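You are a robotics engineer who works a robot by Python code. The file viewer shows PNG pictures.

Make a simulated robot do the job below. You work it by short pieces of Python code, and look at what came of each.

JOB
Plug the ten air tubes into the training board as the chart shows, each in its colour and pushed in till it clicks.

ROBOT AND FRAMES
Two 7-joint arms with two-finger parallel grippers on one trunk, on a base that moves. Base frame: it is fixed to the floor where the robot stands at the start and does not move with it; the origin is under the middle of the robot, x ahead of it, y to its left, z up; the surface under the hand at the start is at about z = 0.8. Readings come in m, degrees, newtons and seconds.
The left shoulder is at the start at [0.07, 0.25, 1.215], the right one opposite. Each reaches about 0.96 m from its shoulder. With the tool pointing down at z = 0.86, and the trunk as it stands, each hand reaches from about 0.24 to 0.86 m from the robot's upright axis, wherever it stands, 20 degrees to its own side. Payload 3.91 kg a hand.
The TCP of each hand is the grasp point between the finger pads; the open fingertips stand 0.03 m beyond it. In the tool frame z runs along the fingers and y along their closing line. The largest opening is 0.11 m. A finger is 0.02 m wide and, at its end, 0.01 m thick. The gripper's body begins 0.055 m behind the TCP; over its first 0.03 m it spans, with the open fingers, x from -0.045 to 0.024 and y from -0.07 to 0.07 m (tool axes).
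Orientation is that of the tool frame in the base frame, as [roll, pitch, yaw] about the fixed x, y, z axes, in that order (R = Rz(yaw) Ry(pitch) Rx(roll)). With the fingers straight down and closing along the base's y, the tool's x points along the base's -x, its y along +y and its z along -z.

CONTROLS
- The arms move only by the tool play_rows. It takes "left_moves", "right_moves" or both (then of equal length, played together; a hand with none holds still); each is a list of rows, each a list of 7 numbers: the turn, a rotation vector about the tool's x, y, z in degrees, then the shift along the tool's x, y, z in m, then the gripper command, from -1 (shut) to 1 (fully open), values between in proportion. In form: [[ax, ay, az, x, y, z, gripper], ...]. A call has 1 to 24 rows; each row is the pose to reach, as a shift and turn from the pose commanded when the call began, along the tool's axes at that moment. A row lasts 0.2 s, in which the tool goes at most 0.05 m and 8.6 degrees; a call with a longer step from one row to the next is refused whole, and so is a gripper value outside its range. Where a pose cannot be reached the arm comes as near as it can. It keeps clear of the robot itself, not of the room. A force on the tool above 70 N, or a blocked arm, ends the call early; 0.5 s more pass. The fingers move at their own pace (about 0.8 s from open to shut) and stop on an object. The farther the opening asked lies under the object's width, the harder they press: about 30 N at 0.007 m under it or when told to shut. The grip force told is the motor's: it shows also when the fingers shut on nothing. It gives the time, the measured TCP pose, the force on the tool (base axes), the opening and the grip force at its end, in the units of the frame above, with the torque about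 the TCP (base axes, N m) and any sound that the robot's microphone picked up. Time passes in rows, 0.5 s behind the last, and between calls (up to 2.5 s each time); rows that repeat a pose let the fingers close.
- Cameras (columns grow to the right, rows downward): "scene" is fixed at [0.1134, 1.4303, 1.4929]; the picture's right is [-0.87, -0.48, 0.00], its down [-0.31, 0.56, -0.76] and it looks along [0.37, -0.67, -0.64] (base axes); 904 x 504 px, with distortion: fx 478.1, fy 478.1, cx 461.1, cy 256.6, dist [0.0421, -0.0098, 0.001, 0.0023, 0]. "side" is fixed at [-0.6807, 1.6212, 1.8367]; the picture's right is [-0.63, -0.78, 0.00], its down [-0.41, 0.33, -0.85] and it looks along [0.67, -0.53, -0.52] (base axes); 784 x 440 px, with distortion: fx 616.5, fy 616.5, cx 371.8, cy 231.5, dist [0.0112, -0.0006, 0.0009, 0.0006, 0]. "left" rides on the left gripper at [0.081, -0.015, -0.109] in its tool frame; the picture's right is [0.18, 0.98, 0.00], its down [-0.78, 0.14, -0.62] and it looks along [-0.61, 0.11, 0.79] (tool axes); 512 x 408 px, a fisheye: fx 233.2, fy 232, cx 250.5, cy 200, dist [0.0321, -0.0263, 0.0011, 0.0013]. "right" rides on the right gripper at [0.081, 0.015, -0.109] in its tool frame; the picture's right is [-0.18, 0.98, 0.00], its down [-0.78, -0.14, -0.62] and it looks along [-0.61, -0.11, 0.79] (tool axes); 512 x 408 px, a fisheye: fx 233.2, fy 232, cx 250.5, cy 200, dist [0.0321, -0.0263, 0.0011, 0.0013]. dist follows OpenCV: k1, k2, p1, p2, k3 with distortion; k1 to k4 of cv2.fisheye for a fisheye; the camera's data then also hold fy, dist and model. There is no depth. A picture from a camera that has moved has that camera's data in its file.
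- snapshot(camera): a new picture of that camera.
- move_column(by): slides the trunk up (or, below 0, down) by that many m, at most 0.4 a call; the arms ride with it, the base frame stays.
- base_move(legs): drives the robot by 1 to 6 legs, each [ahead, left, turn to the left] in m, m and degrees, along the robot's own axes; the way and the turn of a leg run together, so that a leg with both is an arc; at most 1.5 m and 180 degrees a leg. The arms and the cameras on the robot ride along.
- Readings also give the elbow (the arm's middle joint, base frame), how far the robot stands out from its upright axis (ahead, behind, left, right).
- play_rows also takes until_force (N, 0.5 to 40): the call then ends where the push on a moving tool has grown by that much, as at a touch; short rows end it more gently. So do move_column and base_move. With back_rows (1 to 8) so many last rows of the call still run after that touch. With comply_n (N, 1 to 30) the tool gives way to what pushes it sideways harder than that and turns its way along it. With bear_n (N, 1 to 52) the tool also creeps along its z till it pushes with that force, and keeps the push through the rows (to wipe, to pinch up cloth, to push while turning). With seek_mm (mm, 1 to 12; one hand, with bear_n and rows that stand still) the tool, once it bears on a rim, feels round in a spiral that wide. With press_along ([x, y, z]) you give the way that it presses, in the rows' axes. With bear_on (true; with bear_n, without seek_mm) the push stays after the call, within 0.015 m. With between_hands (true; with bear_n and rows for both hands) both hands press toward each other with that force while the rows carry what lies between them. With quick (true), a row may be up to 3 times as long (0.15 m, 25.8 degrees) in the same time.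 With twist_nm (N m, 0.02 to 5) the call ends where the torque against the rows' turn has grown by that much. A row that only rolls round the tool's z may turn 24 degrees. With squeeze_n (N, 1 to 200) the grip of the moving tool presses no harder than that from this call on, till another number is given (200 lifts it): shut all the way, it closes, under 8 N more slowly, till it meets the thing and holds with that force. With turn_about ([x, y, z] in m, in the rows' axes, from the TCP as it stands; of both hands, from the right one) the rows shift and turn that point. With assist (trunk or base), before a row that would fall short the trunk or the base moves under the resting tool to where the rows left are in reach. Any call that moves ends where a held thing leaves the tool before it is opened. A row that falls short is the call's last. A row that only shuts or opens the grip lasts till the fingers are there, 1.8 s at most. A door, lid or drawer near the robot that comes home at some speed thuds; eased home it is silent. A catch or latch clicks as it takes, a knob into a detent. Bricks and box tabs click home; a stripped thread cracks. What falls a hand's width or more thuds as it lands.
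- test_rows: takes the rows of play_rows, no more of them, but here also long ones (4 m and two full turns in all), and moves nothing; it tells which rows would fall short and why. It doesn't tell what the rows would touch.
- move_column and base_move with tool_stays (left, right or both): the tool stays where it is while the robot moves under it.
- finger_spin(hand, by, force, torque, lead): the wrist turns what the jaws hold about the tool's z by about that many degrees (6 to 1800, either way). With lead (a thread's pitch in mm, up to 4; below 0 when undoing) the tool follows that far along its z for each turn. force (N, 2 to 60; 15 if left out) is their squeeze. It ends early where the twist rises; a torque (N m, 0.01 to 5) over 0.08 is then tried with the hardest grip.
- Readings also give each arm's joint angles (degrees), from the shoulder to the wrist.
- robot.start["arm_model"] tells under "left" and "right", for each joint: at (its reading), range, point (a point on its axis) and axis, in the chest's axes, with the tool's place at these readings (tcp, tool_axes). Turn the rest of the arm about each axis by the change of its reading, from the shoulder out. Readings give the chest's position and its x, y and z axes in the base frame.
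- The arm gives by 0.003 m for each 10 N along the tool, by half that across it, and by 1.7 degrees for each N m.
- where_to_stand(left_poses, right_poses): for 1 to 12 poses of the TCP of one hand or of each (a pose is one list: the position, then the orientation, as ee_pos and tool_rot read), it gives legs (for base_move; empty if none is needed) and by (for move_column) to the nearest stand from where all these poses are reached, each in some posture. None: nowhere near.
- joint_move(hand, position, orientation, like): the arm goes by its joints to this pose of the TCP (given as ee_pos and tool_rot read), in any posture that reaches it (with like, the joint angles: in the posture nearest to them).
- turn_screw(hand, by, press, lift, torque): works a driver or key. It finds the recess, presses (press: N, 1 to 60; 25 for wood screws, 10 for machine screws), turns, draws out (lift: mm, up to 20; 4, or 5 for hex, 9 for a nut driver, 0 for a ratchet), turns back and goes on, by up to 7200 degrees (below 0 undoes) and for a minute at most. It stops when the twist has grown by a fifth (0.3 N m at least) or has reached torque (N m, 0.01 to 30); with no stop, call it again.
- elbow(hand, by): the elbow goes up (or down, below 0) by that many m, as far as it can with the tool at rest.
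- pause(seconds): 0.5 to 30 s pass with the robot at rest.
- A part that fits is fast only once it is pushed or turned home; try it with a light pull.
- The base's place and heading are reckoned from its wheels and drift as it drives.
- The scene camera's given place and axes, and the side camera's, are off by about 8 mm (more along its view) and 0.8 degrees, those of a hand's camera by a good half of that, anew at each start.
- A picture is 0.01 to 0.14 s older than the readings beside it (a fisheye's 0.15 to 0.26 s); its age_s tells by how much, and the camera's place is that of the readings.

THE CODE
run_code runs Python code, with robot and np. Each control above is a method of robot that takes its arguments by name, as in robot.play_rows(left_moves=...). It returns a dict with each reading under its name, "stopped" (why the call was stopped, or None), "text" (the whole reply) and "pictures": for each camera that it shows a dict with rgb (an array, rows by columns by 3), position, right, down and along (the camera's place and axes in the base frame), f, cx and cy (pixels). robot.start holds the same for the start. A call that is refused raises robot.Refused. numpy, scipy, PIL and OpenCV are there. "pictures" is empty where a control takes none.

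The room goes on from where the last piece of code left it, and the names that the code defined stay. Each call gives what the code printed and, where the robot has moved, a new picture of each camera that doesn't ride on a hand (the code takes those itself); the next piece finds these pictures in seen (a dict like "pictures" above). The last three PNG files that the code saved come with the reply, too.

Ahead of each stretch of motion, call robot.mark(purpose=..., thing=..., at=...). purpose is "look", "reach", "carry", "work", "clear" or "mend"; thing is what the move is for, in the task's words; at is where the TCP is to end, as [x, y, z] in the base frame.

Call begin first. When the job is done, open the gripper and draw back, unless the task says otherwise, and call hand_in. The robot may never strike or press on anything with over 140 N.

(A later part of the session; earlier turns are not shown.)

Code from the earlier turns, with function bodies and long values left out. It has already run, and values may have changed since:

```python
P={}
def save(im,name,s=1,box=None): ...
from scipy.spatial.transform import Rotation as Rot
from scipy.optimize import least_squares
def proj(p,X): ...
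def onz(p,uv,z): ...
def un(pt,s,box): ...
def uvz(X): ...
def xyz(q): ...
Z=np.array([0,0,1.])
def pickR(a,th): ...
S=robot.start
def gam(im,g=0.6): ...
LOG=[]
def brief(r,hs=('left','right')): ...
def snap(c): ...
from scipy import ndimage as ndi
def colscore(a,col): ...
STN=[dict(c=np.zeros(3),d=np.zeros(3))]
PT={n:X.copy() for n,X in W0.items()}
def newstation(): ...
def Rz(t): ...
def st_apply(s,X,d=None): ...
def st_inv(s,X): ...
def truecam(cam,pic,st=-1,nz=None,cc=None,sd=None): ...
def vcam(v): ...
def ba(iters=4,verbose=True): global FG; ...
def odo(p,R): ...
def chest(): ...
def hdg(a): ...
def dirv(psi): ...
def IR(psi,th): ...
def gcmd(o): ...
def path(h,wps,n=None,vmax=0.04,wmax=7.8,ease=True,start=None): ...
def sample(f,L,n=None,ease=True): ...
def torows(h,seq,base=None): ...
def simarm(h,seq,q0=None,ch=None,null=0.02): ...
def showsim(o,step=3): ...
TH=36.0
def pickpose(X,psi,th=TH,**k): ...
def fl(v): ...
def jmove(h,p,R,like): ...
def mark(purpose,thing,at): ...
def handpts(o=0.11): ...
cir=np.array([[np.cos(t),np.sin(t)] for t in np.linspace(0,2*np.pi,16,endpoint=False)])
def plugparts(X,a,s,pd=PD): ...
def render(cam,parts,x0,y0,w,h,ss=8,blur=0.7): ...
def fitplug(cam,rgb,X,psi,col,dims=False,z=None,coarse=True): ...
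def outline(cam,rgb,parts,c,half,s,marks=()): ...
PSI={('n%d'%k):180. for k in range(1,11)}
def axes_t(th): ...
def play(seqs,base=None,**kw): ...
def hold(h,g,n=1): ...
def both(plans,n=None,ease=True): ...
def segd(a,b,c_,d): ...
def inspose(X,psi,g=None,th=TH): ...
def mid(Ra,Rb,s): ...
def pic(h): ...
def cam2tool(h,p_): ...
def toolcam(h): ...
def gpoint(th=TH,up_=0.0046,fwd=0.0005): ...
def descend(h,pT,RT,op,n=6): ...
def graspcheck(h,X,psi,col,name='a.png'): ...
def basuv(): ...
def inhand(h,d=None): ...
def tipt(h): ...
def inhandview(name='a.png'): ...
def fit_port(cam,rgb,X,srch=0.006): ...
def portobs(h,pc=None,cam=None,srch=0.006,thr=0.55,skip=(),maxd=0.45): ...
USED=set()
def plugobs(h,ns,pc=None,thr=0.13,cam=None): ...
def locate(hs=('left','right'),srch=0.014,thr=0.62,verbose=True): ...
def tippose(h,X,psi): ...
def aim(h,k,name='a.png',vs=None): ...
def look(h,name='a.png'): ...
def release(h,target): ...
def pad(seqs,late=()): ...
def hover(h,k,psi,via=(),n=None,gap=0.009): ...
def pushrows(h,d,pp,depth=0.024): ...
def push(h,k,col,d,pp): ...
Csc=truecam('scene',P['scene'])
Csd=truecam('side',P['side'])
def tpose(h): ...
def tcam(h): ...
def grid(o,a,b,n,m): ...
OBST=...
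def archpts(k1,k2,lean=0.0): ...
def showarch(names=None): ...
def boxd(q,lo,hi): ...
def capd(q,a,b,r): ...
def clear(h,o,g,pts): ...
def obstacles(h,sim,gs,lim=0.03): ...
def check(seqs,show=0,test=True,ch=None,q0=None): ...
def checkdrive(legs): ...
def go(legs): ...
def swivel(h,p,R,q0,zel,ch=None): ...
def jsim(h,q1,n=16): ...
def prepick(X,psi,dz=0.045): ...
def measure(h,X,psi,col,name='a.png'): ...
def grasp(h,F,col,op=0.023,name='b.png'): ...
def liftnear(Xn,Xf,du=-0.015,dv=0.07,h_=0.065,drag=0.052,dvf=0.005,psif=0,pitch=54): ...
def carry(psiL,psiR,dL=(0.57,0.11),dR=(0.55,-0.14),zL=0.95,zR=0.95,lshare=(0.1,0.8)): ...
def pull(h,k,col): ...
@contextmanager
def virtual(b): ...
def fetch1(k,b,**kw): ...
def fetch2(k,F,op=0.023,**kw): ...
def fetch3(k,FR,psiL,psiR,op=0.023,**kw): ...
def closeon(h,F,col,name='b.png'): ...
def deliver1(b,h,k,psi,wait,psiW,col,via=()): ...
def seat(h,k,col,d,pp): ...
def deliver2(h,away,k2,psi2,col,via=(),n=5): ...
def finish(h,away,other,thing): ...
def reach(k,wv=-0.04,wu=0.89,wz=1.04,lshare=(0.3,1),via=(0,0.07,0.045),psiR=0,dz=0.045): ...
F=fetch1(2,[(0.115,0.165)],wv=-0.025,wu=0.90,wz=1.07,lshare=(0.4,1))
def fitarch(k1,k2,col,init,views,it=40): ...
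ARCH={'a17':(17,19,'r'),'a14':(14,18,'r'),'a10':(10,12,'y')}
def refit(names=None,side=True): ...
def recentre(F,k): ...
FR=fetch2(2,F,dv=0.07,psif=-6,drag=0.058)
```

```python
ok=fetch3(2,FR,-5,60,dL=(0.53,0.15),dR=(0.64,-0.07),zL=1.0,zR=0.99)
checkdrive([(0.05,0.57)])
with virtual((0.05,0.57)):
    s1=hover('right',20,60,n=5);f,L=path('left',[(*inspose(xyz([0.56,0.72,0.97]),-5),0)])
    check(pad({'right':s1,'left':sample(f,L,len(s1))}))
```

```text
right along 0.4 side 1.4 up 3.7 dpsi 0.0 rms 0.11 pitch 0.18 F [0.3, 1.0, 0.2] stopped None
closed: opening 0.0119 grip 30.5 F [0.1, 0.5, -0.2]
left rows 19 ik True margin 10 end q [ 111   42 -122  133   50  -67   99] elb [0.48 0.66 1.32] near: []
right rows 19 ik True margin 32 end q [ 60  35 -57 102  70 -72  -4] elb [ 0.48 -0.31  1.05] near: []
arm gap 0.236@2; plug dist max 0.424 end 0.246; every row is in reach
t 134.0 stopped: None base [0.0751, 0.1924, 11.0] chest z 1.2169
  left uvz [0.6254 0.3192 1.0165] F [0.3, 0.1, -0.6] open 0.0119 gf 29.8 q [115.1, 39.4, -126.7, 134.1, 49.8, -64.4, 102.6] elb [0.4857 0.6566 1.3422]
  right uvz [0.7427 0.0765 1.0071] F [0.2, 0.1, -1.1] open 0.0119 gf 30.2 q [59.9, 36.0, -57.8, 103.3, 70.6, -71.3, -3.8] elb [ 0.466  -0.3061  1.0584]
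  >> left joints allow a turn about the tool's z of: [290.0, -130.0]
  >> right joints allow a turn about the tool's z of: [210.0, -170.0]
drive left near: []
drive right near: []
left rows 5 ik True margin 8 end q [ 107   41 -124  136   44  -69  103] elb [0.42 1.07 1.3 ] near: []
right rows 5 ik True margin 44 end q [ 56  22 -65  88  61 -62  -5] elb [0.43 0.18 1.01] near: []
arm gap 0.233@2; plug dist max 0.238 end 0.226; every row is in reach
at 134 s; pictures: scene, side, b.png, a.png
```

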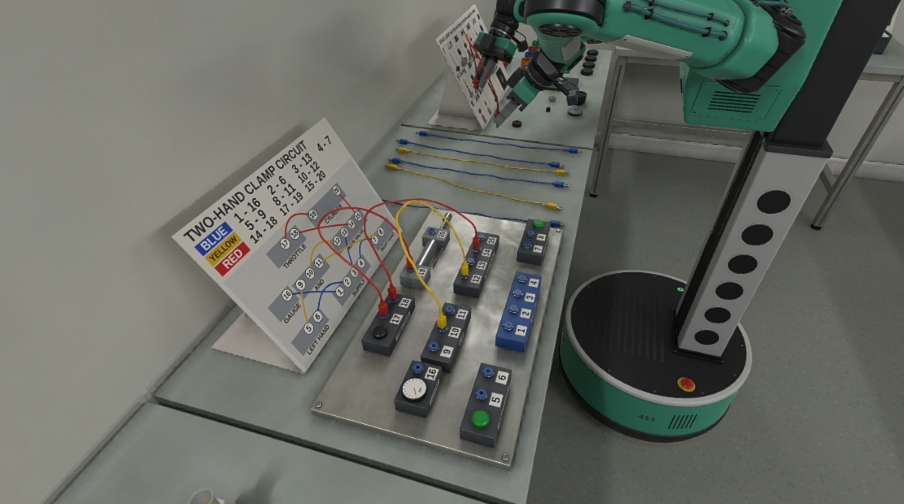

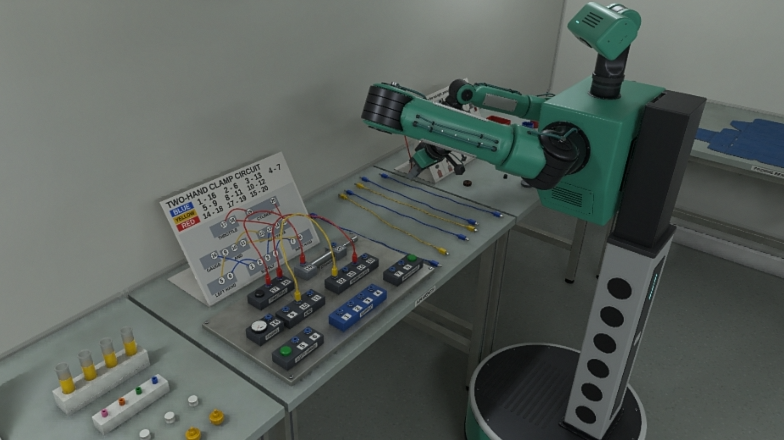

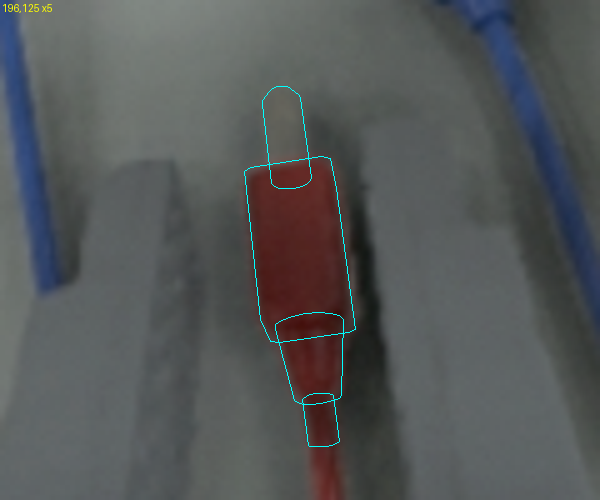

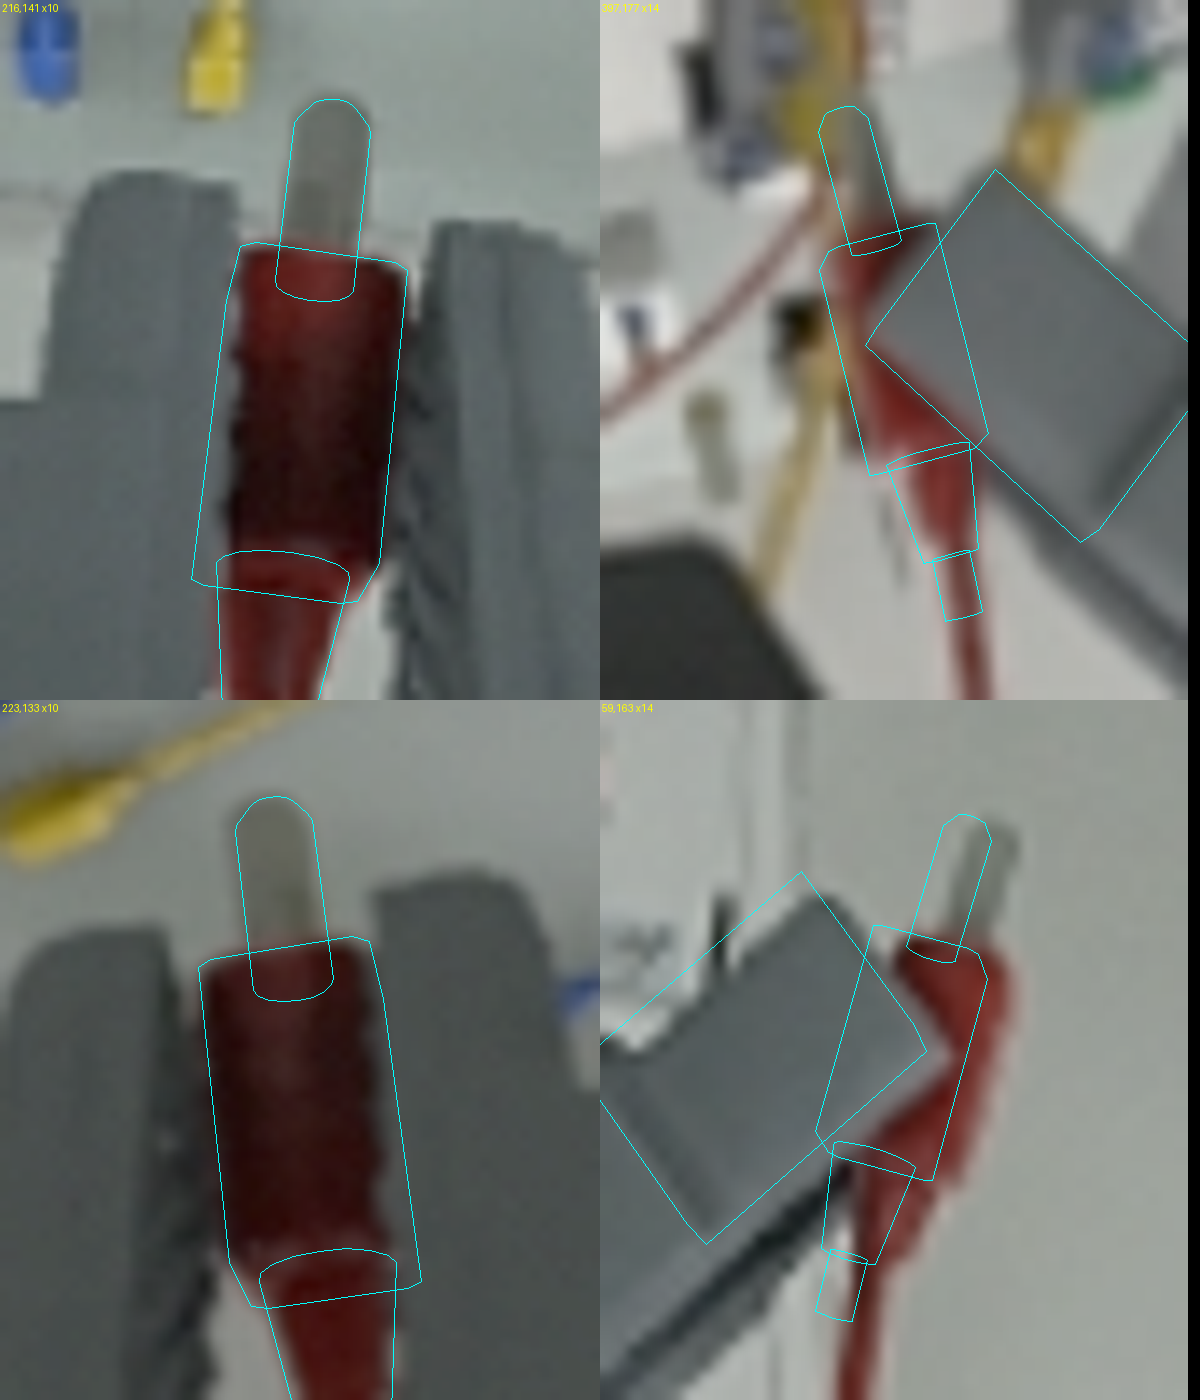

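```python
d,pp=deliver1([(0.045,0.57)],'right',20,60,[0.565,0.71,0.98],-5,'red')
save(pic('left'),'l.png',2)
```

```text
base [0.034 0.574] hdg 11.2 stopped None
left ports ['p1', 'p6', 'p9', 'p11', 'p13', 'p15', 'p16', 'p20'] bad [] rms 0.14 nz [-0.2  0.  -0.  -0.8 -0.3  0.5]
right ports ['p3', 'p4', 'p7', 'p20'] bad [] rms 0.14 nz [-0.2  0.2  0.6  0.9  0.5  0.2]
station [ 0.0069 -0.0193  0.0131] z {'p': 0.8518, 'n': 0.8064, 's': 0.8182}
left rows 5 ik True margin 10 end q [ 108   39 -122  133   47  -68  102] elb [0.42 1.06 1.31] near: []
right rows 5 ik True margin 44 end q [ 57  22 -64  86  62 -62  -6] elb [0.43 0.18 1.02] near: ['blocks:fing 30mm@4']
arm gap 0.230@2; plug dist max 0.236 end 0.221; every row is in reach
t 138.9 stopped: None base [-0.0925, 0.5881, 11.2] chest z 1.2176
  left uvz [0.5436 0.7249 0.9971] F [0.7, 0.2, -0.5] open 0.0119 gf 30.6 q [111.8, 36.6, -126.1, 133.9, 46.9, -66.3, 106.1] elb [0.4265 1.0657 1.3289]
  right uvz [0.7065 0.5792 0.9047] F [-0.1, 0.3, 0.0] open 0.0119 gf 30.3 q [55.7, 23.0, -63.4, 88.0, 61.1, -62.8, -6.2] elb [0.4153 0.1985 1.0159]
  >> left joints allow a turn about the tool's z of: [290.0, -170.0]
  >> right joints allow a turn about the tool's z of: [210.0, -170.0]
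right ports ['p15', 'p20'] bad [] rms 0.03 nz [-0.   0.  -0.  -0.1  0.  -0.1]
left ports ['p1', 'p2', 'p6', 'p7', 'p8', 'p9', 'p11', 'p13', 'p15', 'p16'] bad [] rms 0.16 nz [ 0.6 -0.3 -0.2 -0.8 -1.5 -0.7]
station [ 0.0064 -0.0201  0.0131] z {'p': 0.8518, 'n': 0.8064, 's': 0.8182}
port-tip uvz mm [ 1.9  2.2 -9.2] axis [ 0.3  -0.16]
at 139 s; pictures: scene, side, a.png, l.png
```

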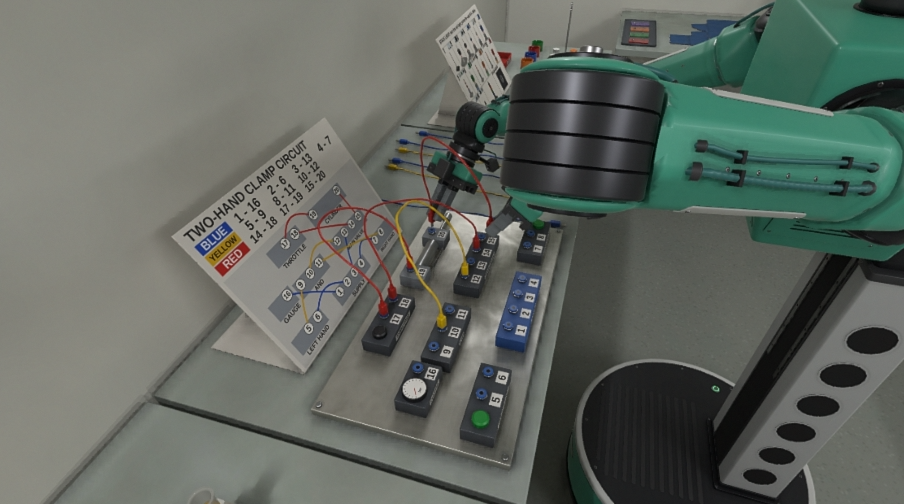

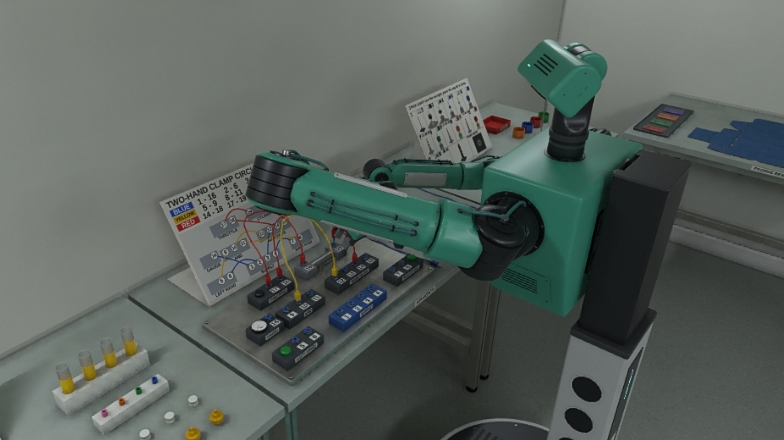

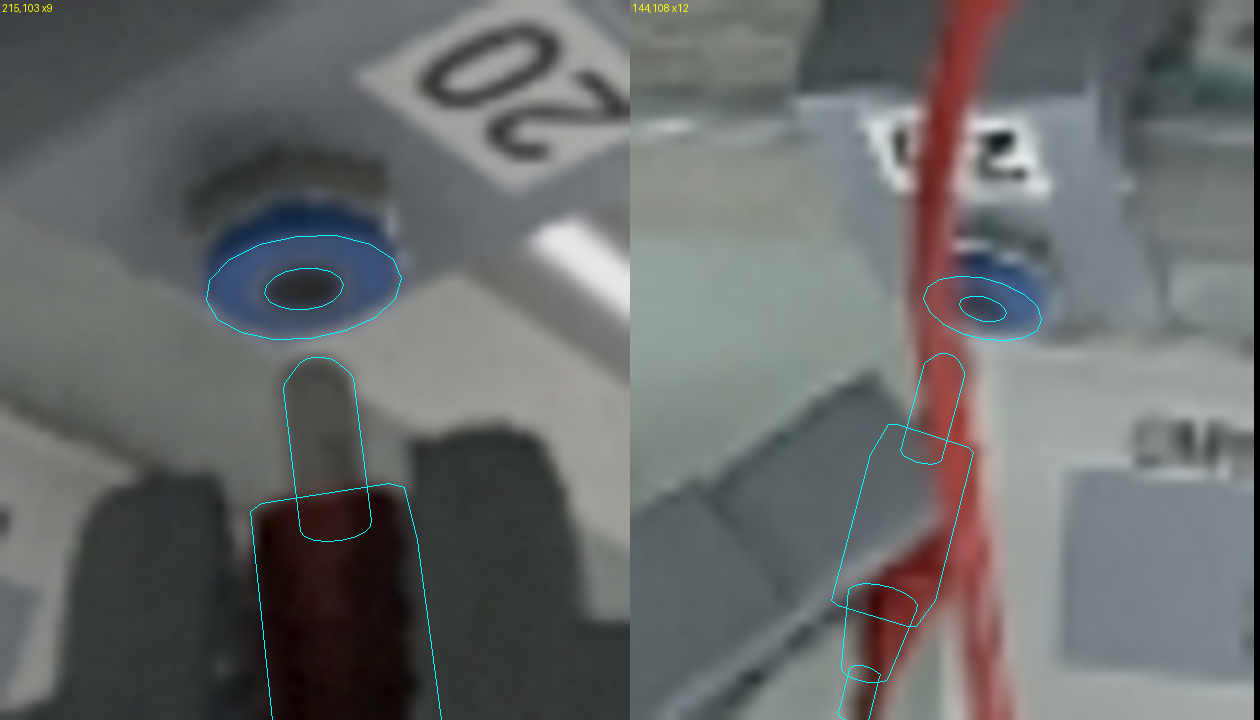

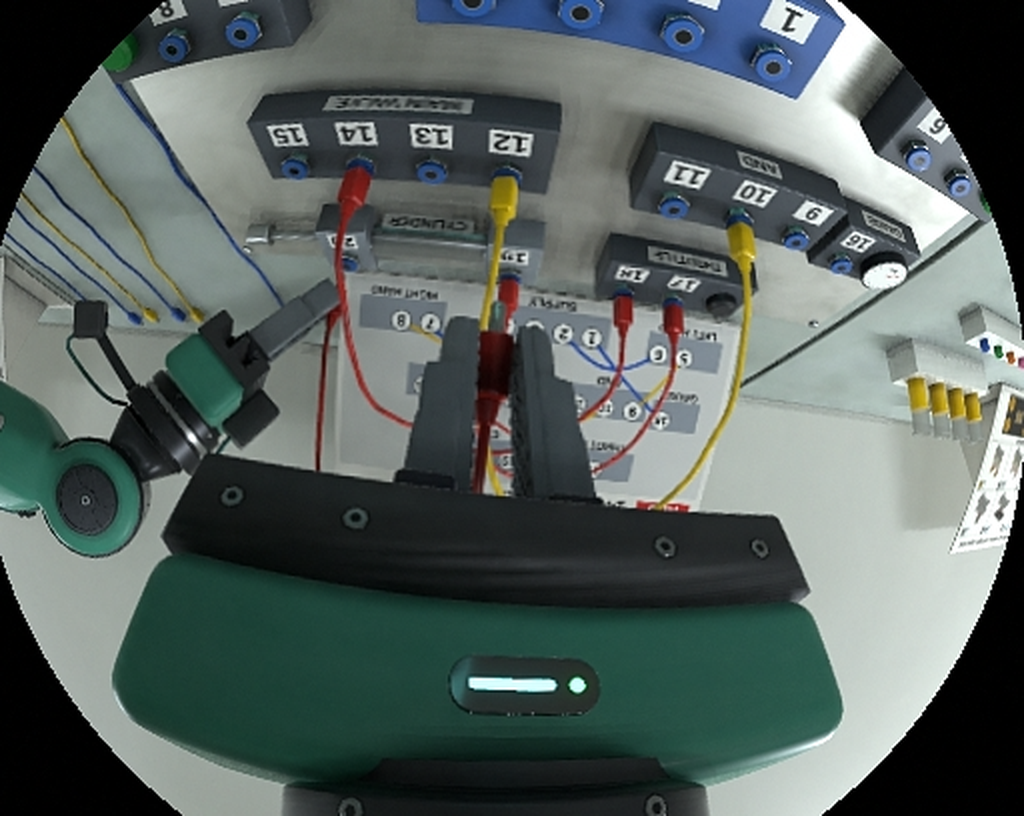

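```python
if seat('right',20,'red',d,pp):
    d,pp=deliver2('right',inspose(xyz([0.70,0.41,0.99]),65),15,0,'red',via=[(*inspose(xyz([0.585,0.60,0.95]),0),0)],n=7)
```

```text
t 141.3 stopped: stopped in row 8 (right hand): the force on the tool changed by as much as was asked; the commanded pose now lies on the row's line, as far along as the tool got base [-0.0924, 0.5882, 11.2] chest z 1.2173
  right uvz [0.7131 0.5825 0.8958] F [1.5, 0.6, 3.9] open 0.0119 gf 29.6 q [54.9, 22.3, -63.0, 86.3, 60.9, -61.2, -7.7] elb [0.4108 0.2015 1.0065]
  >> right joints allow a turn about the tool's z of: [210.0, -170.0]
  >> stopped in row 8 (right hand): the force on the tool changed by as much as was asked; the commanded pose now lies on the row's line, as far along as the tool got
went down 8.9 mm, gap was 9.2
port 20 holds False
at 141 s; pictures: scene, side, b.png
```

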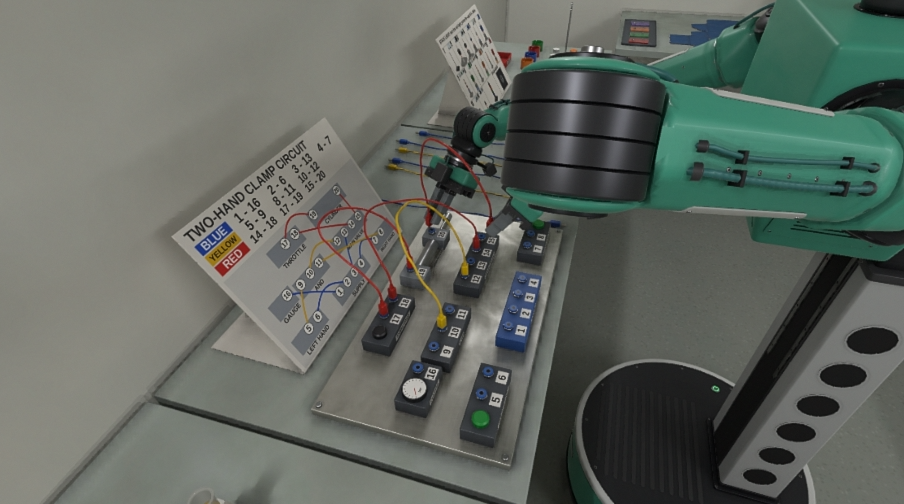

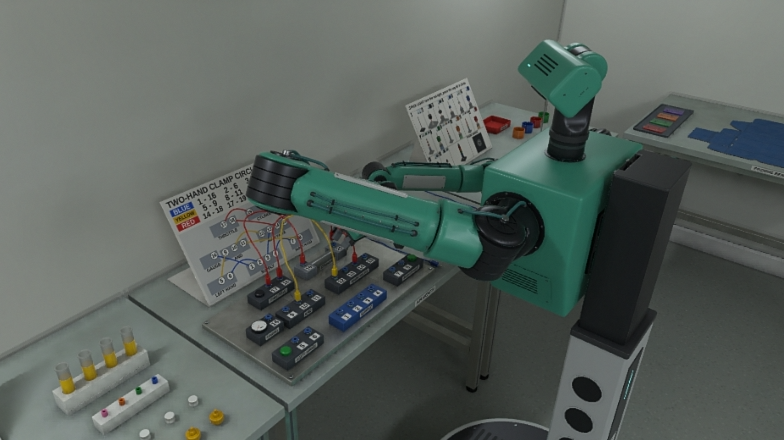

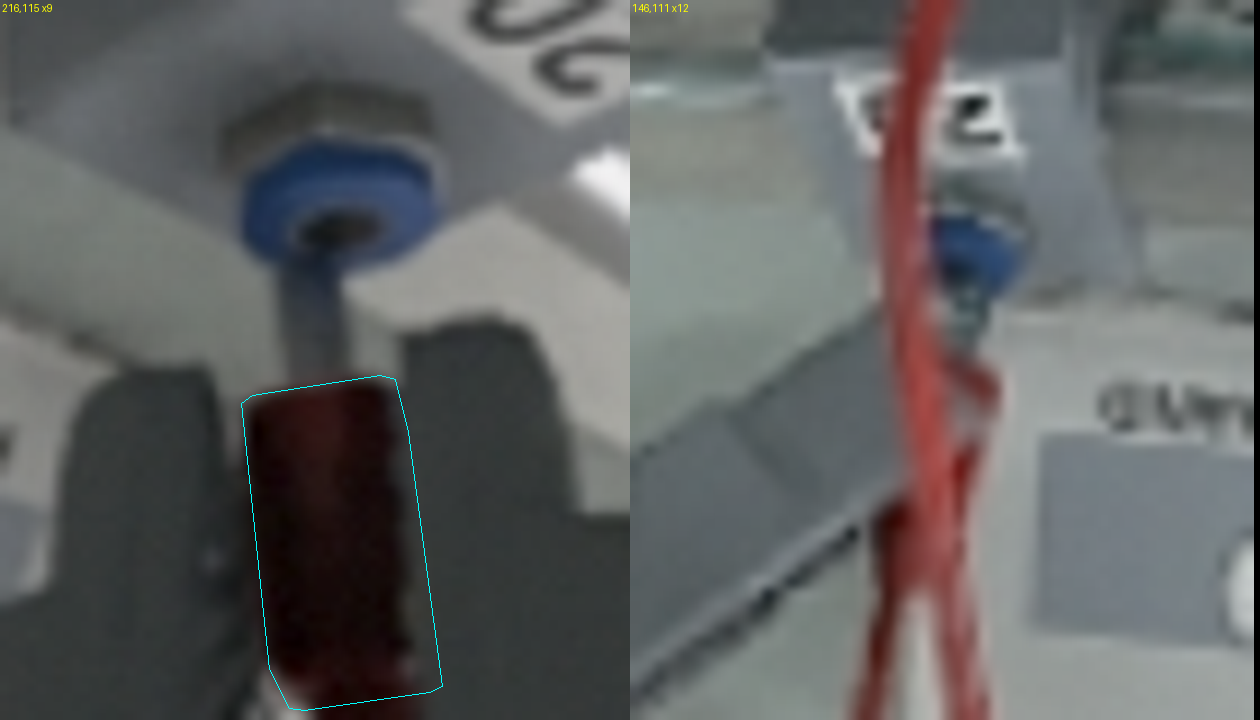

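```python
h='right';p,R=tpose(h);cam=tcam(h);t,a=tipt(h);tip=p+R@t
hole=onz(cam,un((339,227),9,(216,115)),tip[2])[0]
print('tip',uvz(tip),'port',uvz(PT['p20']),'hole from picture',uvz(hole),'offset',uvz(hole-tip)*1e3,'offset by map',uvz(PT['p20']-tip)*1e3)
print('hover tip was',uvz(pp[0]+pp[1]@t),'d',uvz(d),'axis now',np.degrees(uvz(R@a)[:2]))
for l in LOG[-2:]:print([x for x in l.split('\n') if x.startswith(('right_ee','right_tool','right_ft','right_mom','chest pos'))])
X,a=inhand(h);parts=[p+q@R.T for q in plugparts(X,a,np.array([0,1.,0]))]
outline(cam,gam(pic(h),.6),parts+[hole+np.c_[cir*r_,np.zeros(16)] for r_ in(.0032,.008)],proj(cam,tip)[0],(30,36),14).save('a.png')
```

```text
tip [0.7269 0.5894 0.8526] port [0.723  0.589  0.8516] hole from picture [0.7221 0.5872 0.8526] offset [-4.8308 -2.2729  0.    ] offset by map [-3.8723 -0.4487 -0.9773]
hover tip was [0.7212 0.5868 0.8608] d [ 0.0019  0.0022 -0.0092] axis now [0.7412 0.6254]
['right_ee_pos: [0.5669, 0.7164, 0.9047]', 'right_tool_rot: [-179.6, 36.2, -108.0]', 'right_ft_force: [-0.1, 0.3, 0.0]', 'right_moment: [0.02, 0.01, 0.02]', 'chest position: [-0.0846, 0.5893, 1.2176]']
['right_ee_pos: [0.5727, 0.721, 0.8958]', 'right_tool_rot: [-179.5, 36.9, -108.0]', 'right_ft_force: [1.5, 0.6, 3.9]', 'right_moment: [0.09, -0.12, -0.08]', 'chest position: [-0.0851, 0.5892, 1.2173]']
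at 141 s; pictures: a.png
```

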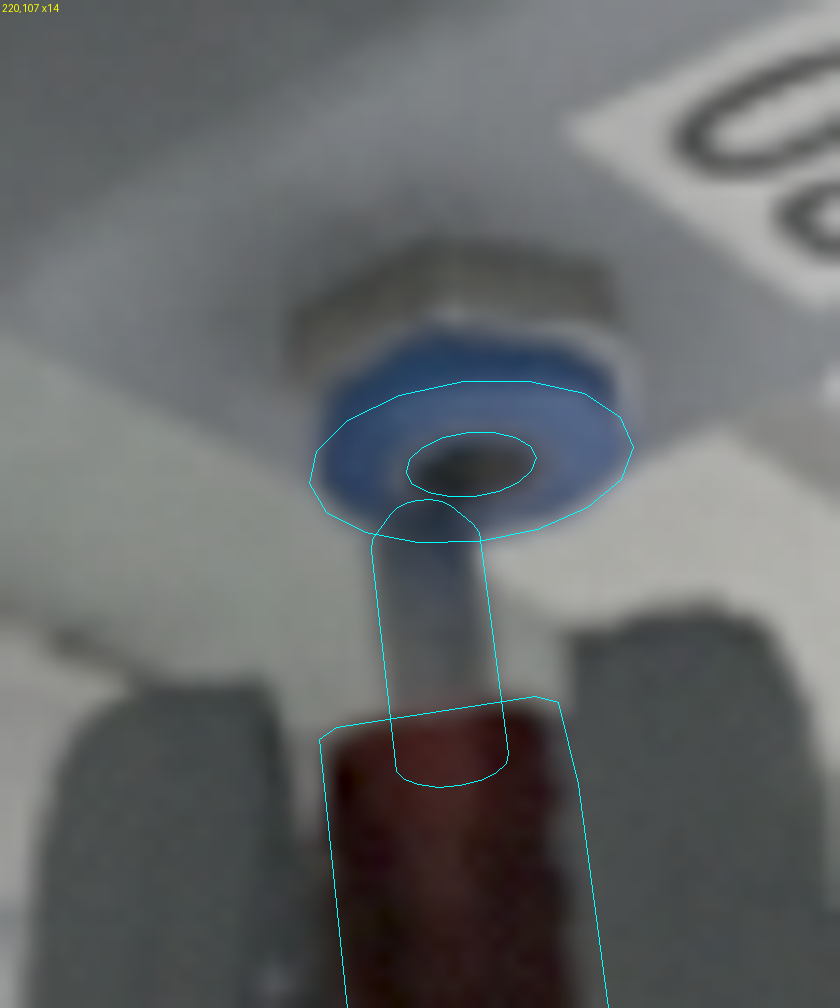

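```python
off=xyz([-.0045,-.0018,0]);R1=IR(60,TH);p1=tip+off+Z*.003-R1@t
mark('mend','red air tube at port 20',p1)
r=play({h:[(p+Z*.004,R,0),(p1+Z*.001,R1,0),(p1,R1,0)]});brief(r,[h])
A1=pic(h);A2=snap(h);print(A1['age_s'],A2['age_s'],A1['position'],A2['position'],fit_port(tcam(h),A1['rgb'],PT['p20']),fit_port(tcam(h),A2['rgb'],PT['p20']))
d,pp=aim('right',20)
```

```text
t 142.2 stopped: None base [-0.0925, 0.5881, 11.2] chest z 1.2175
  right uvz [0.7071 0.5821 0.8969] F [0.5, -0.4, 0.3] open 0.0119 gf 29.3 q [55.3, 22.4, -63.4, 87.0, 61.1, -63.1, -6.6] elb [0.4132 0.2013 1.0113]
  >> right joints allow a turn about the tool's z of: [210.0, -170.0]
0.177 0.177 [0.5139 0.6017 0.9383] [0.5139 0.6017 0.9383] (array([247.5327, 142.9475]), 0.6217805343573642) (array([247.5327, 143.3025]), 0.6005433830481306)
right ports ['p15', 'p20'] bad [] rms 0.14 nz [-0.1  0.4 -0.2  0.5 -0.2  0. ]
left ports ['p1', 'p2', 'p6', 'p7', 'p8', 'p9', 'p11', 'p13', 'p15', 'p16'] bad [] rms 0.13 nz [ 0.5 -0.3 -0.2 -0.6 -1.2 -0.6]
station [ 0.0062 -0.0205  0.0133] z {'p': 0.8518, 'n': 0.8064, 's': 0.8182}
port-tip uvz mm [ 2.4  0.9 -1.7] axis [-0.46 -0.49]
at 142 s; pictures: scene, side, a.png
```

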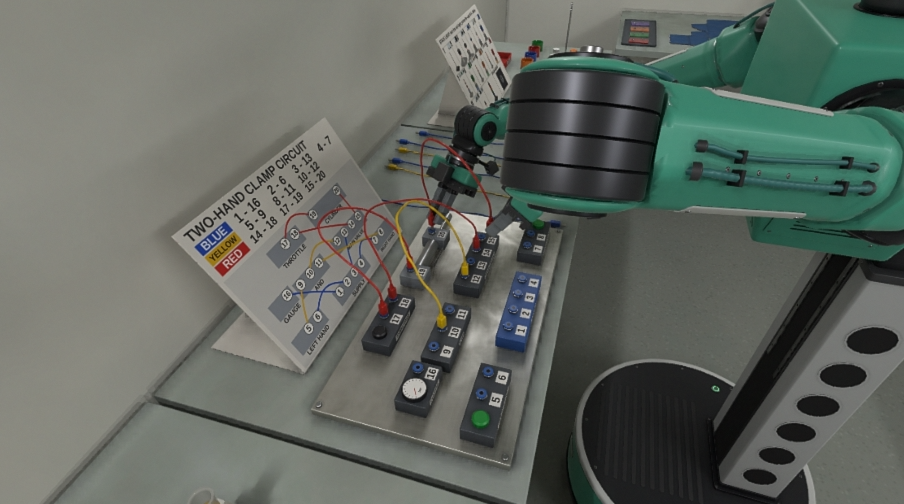

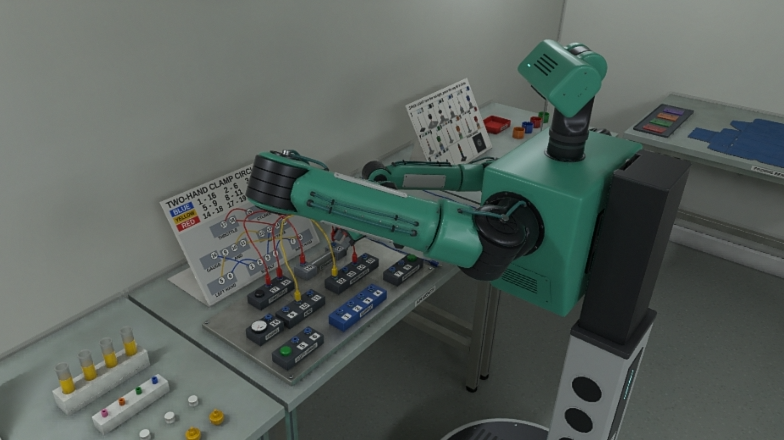

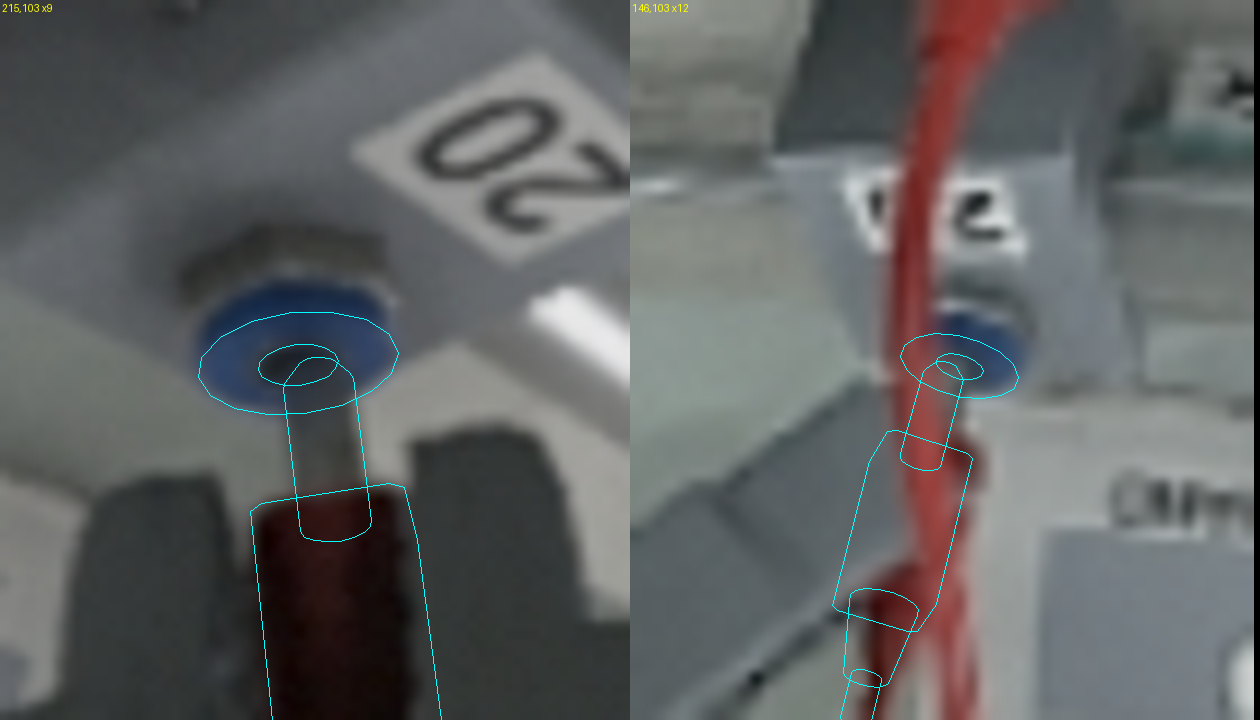

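```python
def enter(h,k,col,d,pp,gain=0.7,purpose='work'):
    pt,Rt=pp;lat=np.array([d[0],d[1],0])*gain;gap=-d[2];z1=max(gap-.003,0.0002)
    zs=[z1]+list(np.linspace(z1,gap+.009,4)[1:])
    mark(purpose,'%s air tube into port %d'%(col,k),pt+d-Z*.013)
    z0=tpose(h)[0][2]
    r=play({h:[(pt+lat-Z*z,Rt,0) for z in zs]},base={h:pp},until_force=8)
    dep=z0-tpose(h)[0][2]-gap
    print('enter: depth %.1f mm F'%(dep*1e3),S[h+'_ft_force'],'stopped',bool(r['stopped']));return dep
dep=enter('right',20,'red',d,pp,0.7,'mend')
look('right','b.png')
```

```text
enter: depth 1.4 mm F [-1.5, -1.7, -1.2] stopped True
at 144 s; pictures: scene, side, b.png
```

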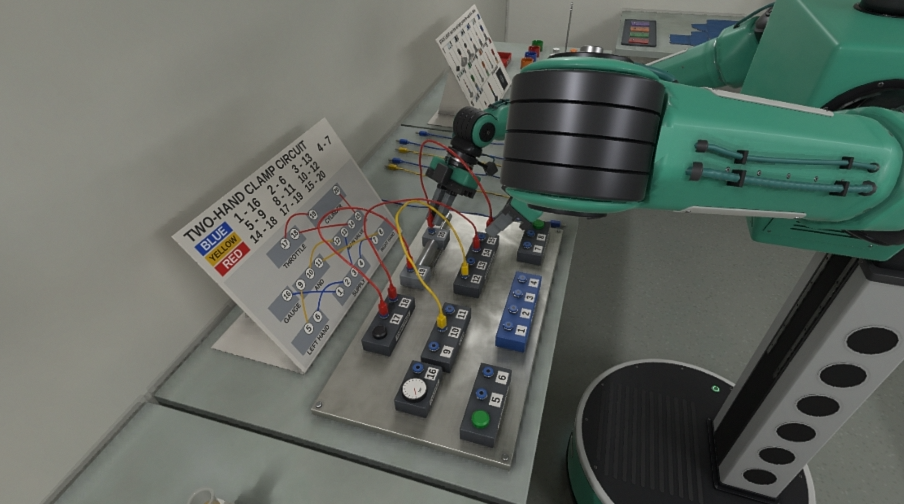

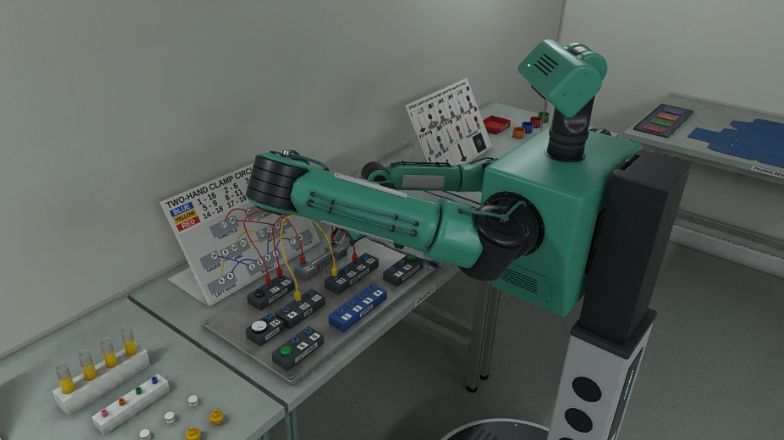

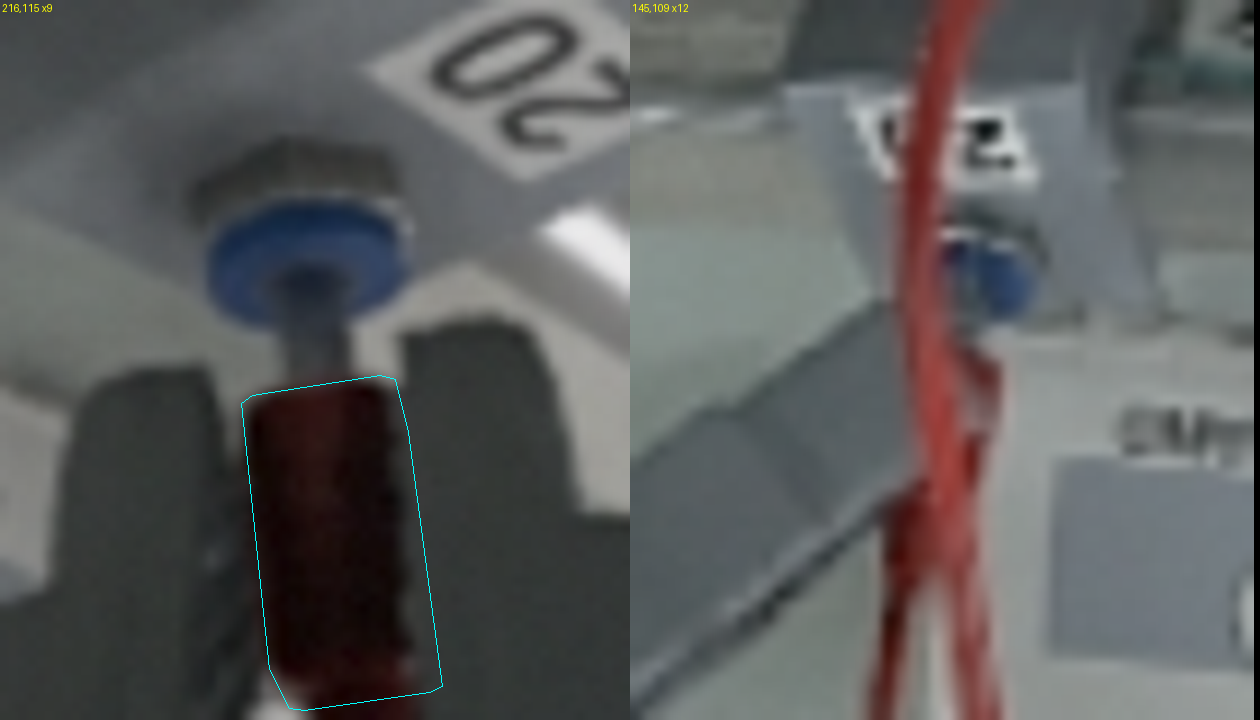

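```python
def seek(h,k,col,mm=3,purpose='work'):
    p,R=tpose(h);t,a=tipt(h);z0=p[2]
    mark(purpose,'%s air tube into port %d'%(col,k),p-Z*.012)
    r=play({h:[(p,R,0)]*2},bear_n=24,seek_mm=mm,press_along=fl(a));brief(r,[h]);print('went down %.1f'%((z0-tpose(h)[0][2])*1e3))
    return 'heard: snap' in r['text']
ok=seek('right',20,'red',3)
look('right','b.png')
```

```text
t 147.8 stopped: stopped in row 2 (right hand): it sank and bears again, or is held from two sides; the commanded pose is now the measured one base [-0.0925, 0.5881, 11.2] chest z 1.2171
  right uvz [0.7077 0.5805 0.8817] F [-3.4, 0.0, 1.5] open 0.0119 gf 30.2 q [52.4, 23.3, -62.3, 86.9, 60.8, -57.9, -9.0] elb [0.4021 0.1949 0.9939]
  >> right joints allow a turn about the tool's z of: [210.0, -170.0]
  >> the right tool went since the first touch: [-0.0006, -0.0023, -0.0074]
  >> heard: snap
  >> stopped in row 2 (right hand): it sank and bears again, or is held from two sides; the commanded pose is now the measured one
went down 12.4
at 148 s; pictures: scene, side, b.png
```

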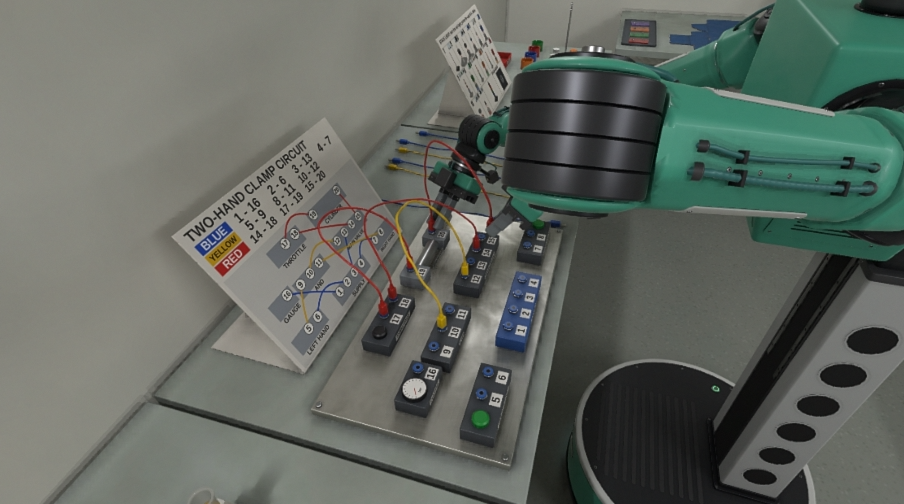

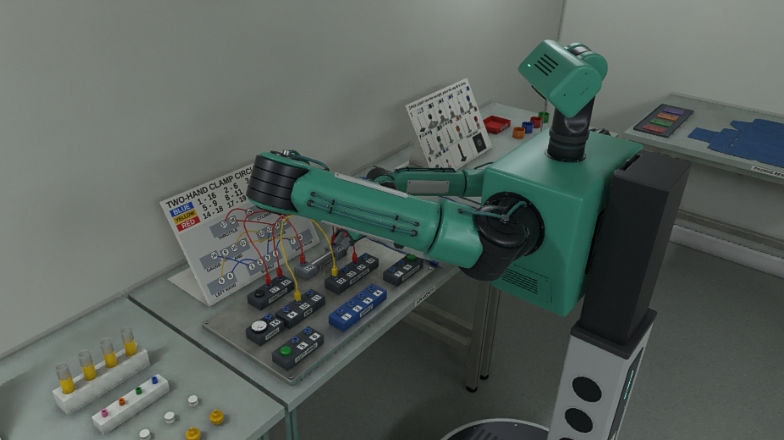

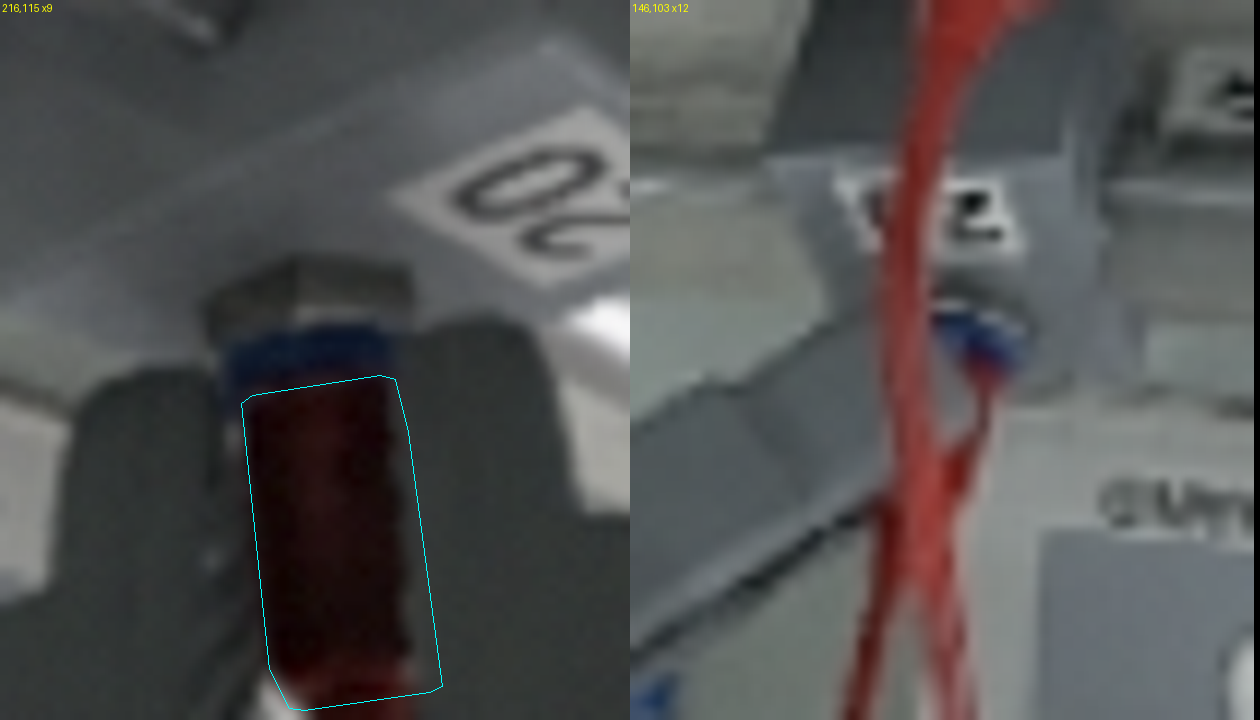

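```python
ok=pull('right',20,'red');print('holds',ok)
if ok:
    d,pp=deliver2('right',inspose(xyz([0.70,0.41,0.99]),65),15,0,'red',via=[(*inspose(xyz([0.585,0.60,0.95]),0),0)],n=7)
```

```text
pull: F [-2.7, -0.4, -2.1] went up 0.1 mm []
holds False
at 149 s; pictures: scene, side
```

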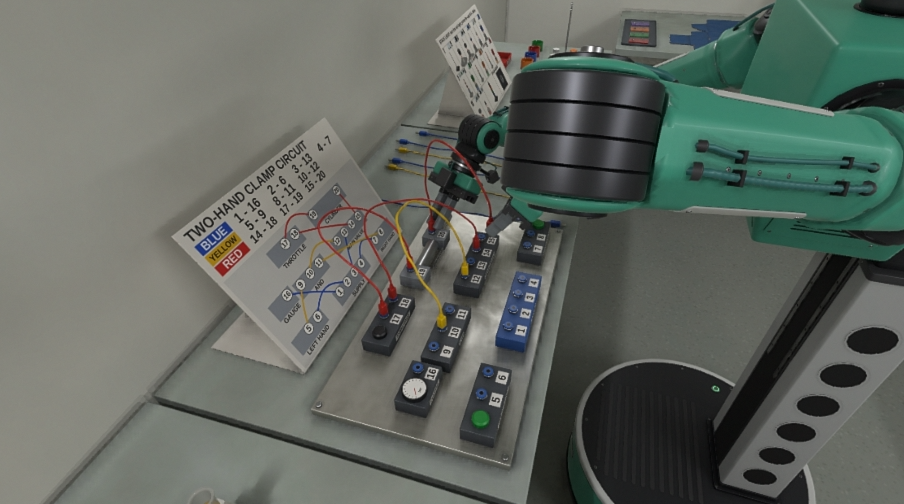

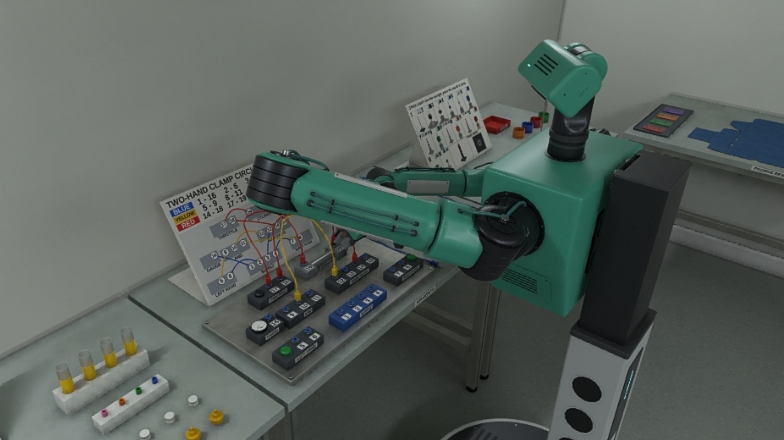

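```python
def pull(h,k,col):
    z0=tpose(h)[0][2]
    for i in range(2):
        p,R=tpose(h);fz=S[h+'_ft_force'][2];up_=(fz+8)/2.0e3
        mark('work','light pull on the %s tube in port %d'%(col,k),p)
        r=play({h:[(p+Z*up_*s,R,0) for s in((.55,1) if up_>.006 else (1,))]});dz=tpose(h)[0][2]-z0
        print('pull: F',S[h+'_ft_force'],'went up %.1f mm'%(dz*1e3),[l for l in r['text'].split('\n') if 'heard' in l])
        if S[h+'_ft_force'][2]<-3.5 or dz>0.003:break
    ok=S[h+'_ft_force'][2]<-3.5 and dz<0.003
    if ok:USED.add(k)
    return ok
ok=pull('right',20,'red');print('holds',ok)
if ok:
    d,pp=deliver2('right',inspose(xyz([0.70,0.41,0.99]),65),15,0,'red',via=[(*inspose(xyz([0.585,0.60,0.95]),0),0)],n=7)
    save(pic('right'),'r.png',2)
```

```text
pull: F [-3.4, -1.3, -9.1] went up -0.0 mm []
holds True
left rows 9 ik True margin 11 end q [  92   16 -118  111   44  -73  111] elb [0.5  0.91 1.22] near: ['blocks:fing 29mm@8', 'a14:fing 23mm@8']
right rows 9 ik True margin 43 end q [ 59  44 -54  97  82 -72 -22] elb [0.37 0.06 1.07] near: ['blocks:fing 7mm@0']
arm gap 0.187@5; plug dist max 0.231 end 0.218; every row is in reach
t 152.0 stopped: None base [-0.0925, 0.5881, 11.1] chest z 1.2169
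  left uvz [0.5893 0.5937 0.9024] F [-0.5, -0.1, 0.1] open 0.0119 gf 29.9 q [97.1, 12.9, -123.2, 111.7, 46.0, -69.5, 116.2] elb [0.5039 0.9057 1.2573]
  right uvz [0.6853 0.4048 1.0121] F [-0.7, 0.3, -0.4] open 0.0258 gf 0.0 q [58.2, 43.9, -52.6, 99.0, 81.4, -71.8, -20.6] elb [0.3579 0.0737 1.0674]
  >> left joints allow a turn about the tool's z of: [310.0, -140.0]
  >> right joints allow a turn about the tool's z of: [210.0, -150.0]
left ports ['p7', 'p8', 'p11', 'p13', 'p15'] bad [] rms 0.24 nz [ 0.4 -0.7 -0.   0.8 -1.3  1.2]
right ports ['p7', 'p8'] bad [] rms 0.15 nz [-0.4 -0.3  0.1 -0.1  0.3  0.5]
station [ 0.0061 -0.0199  0.0128] z {'p': 0.8519, 'n': 0.8065, 's': 0.8183}
port-tip uvz mm [ 0.4 -1.3 -8.5] axis [-0.03  0.02]
at 153 s; pictures: scene, side, a.png, r.png
```

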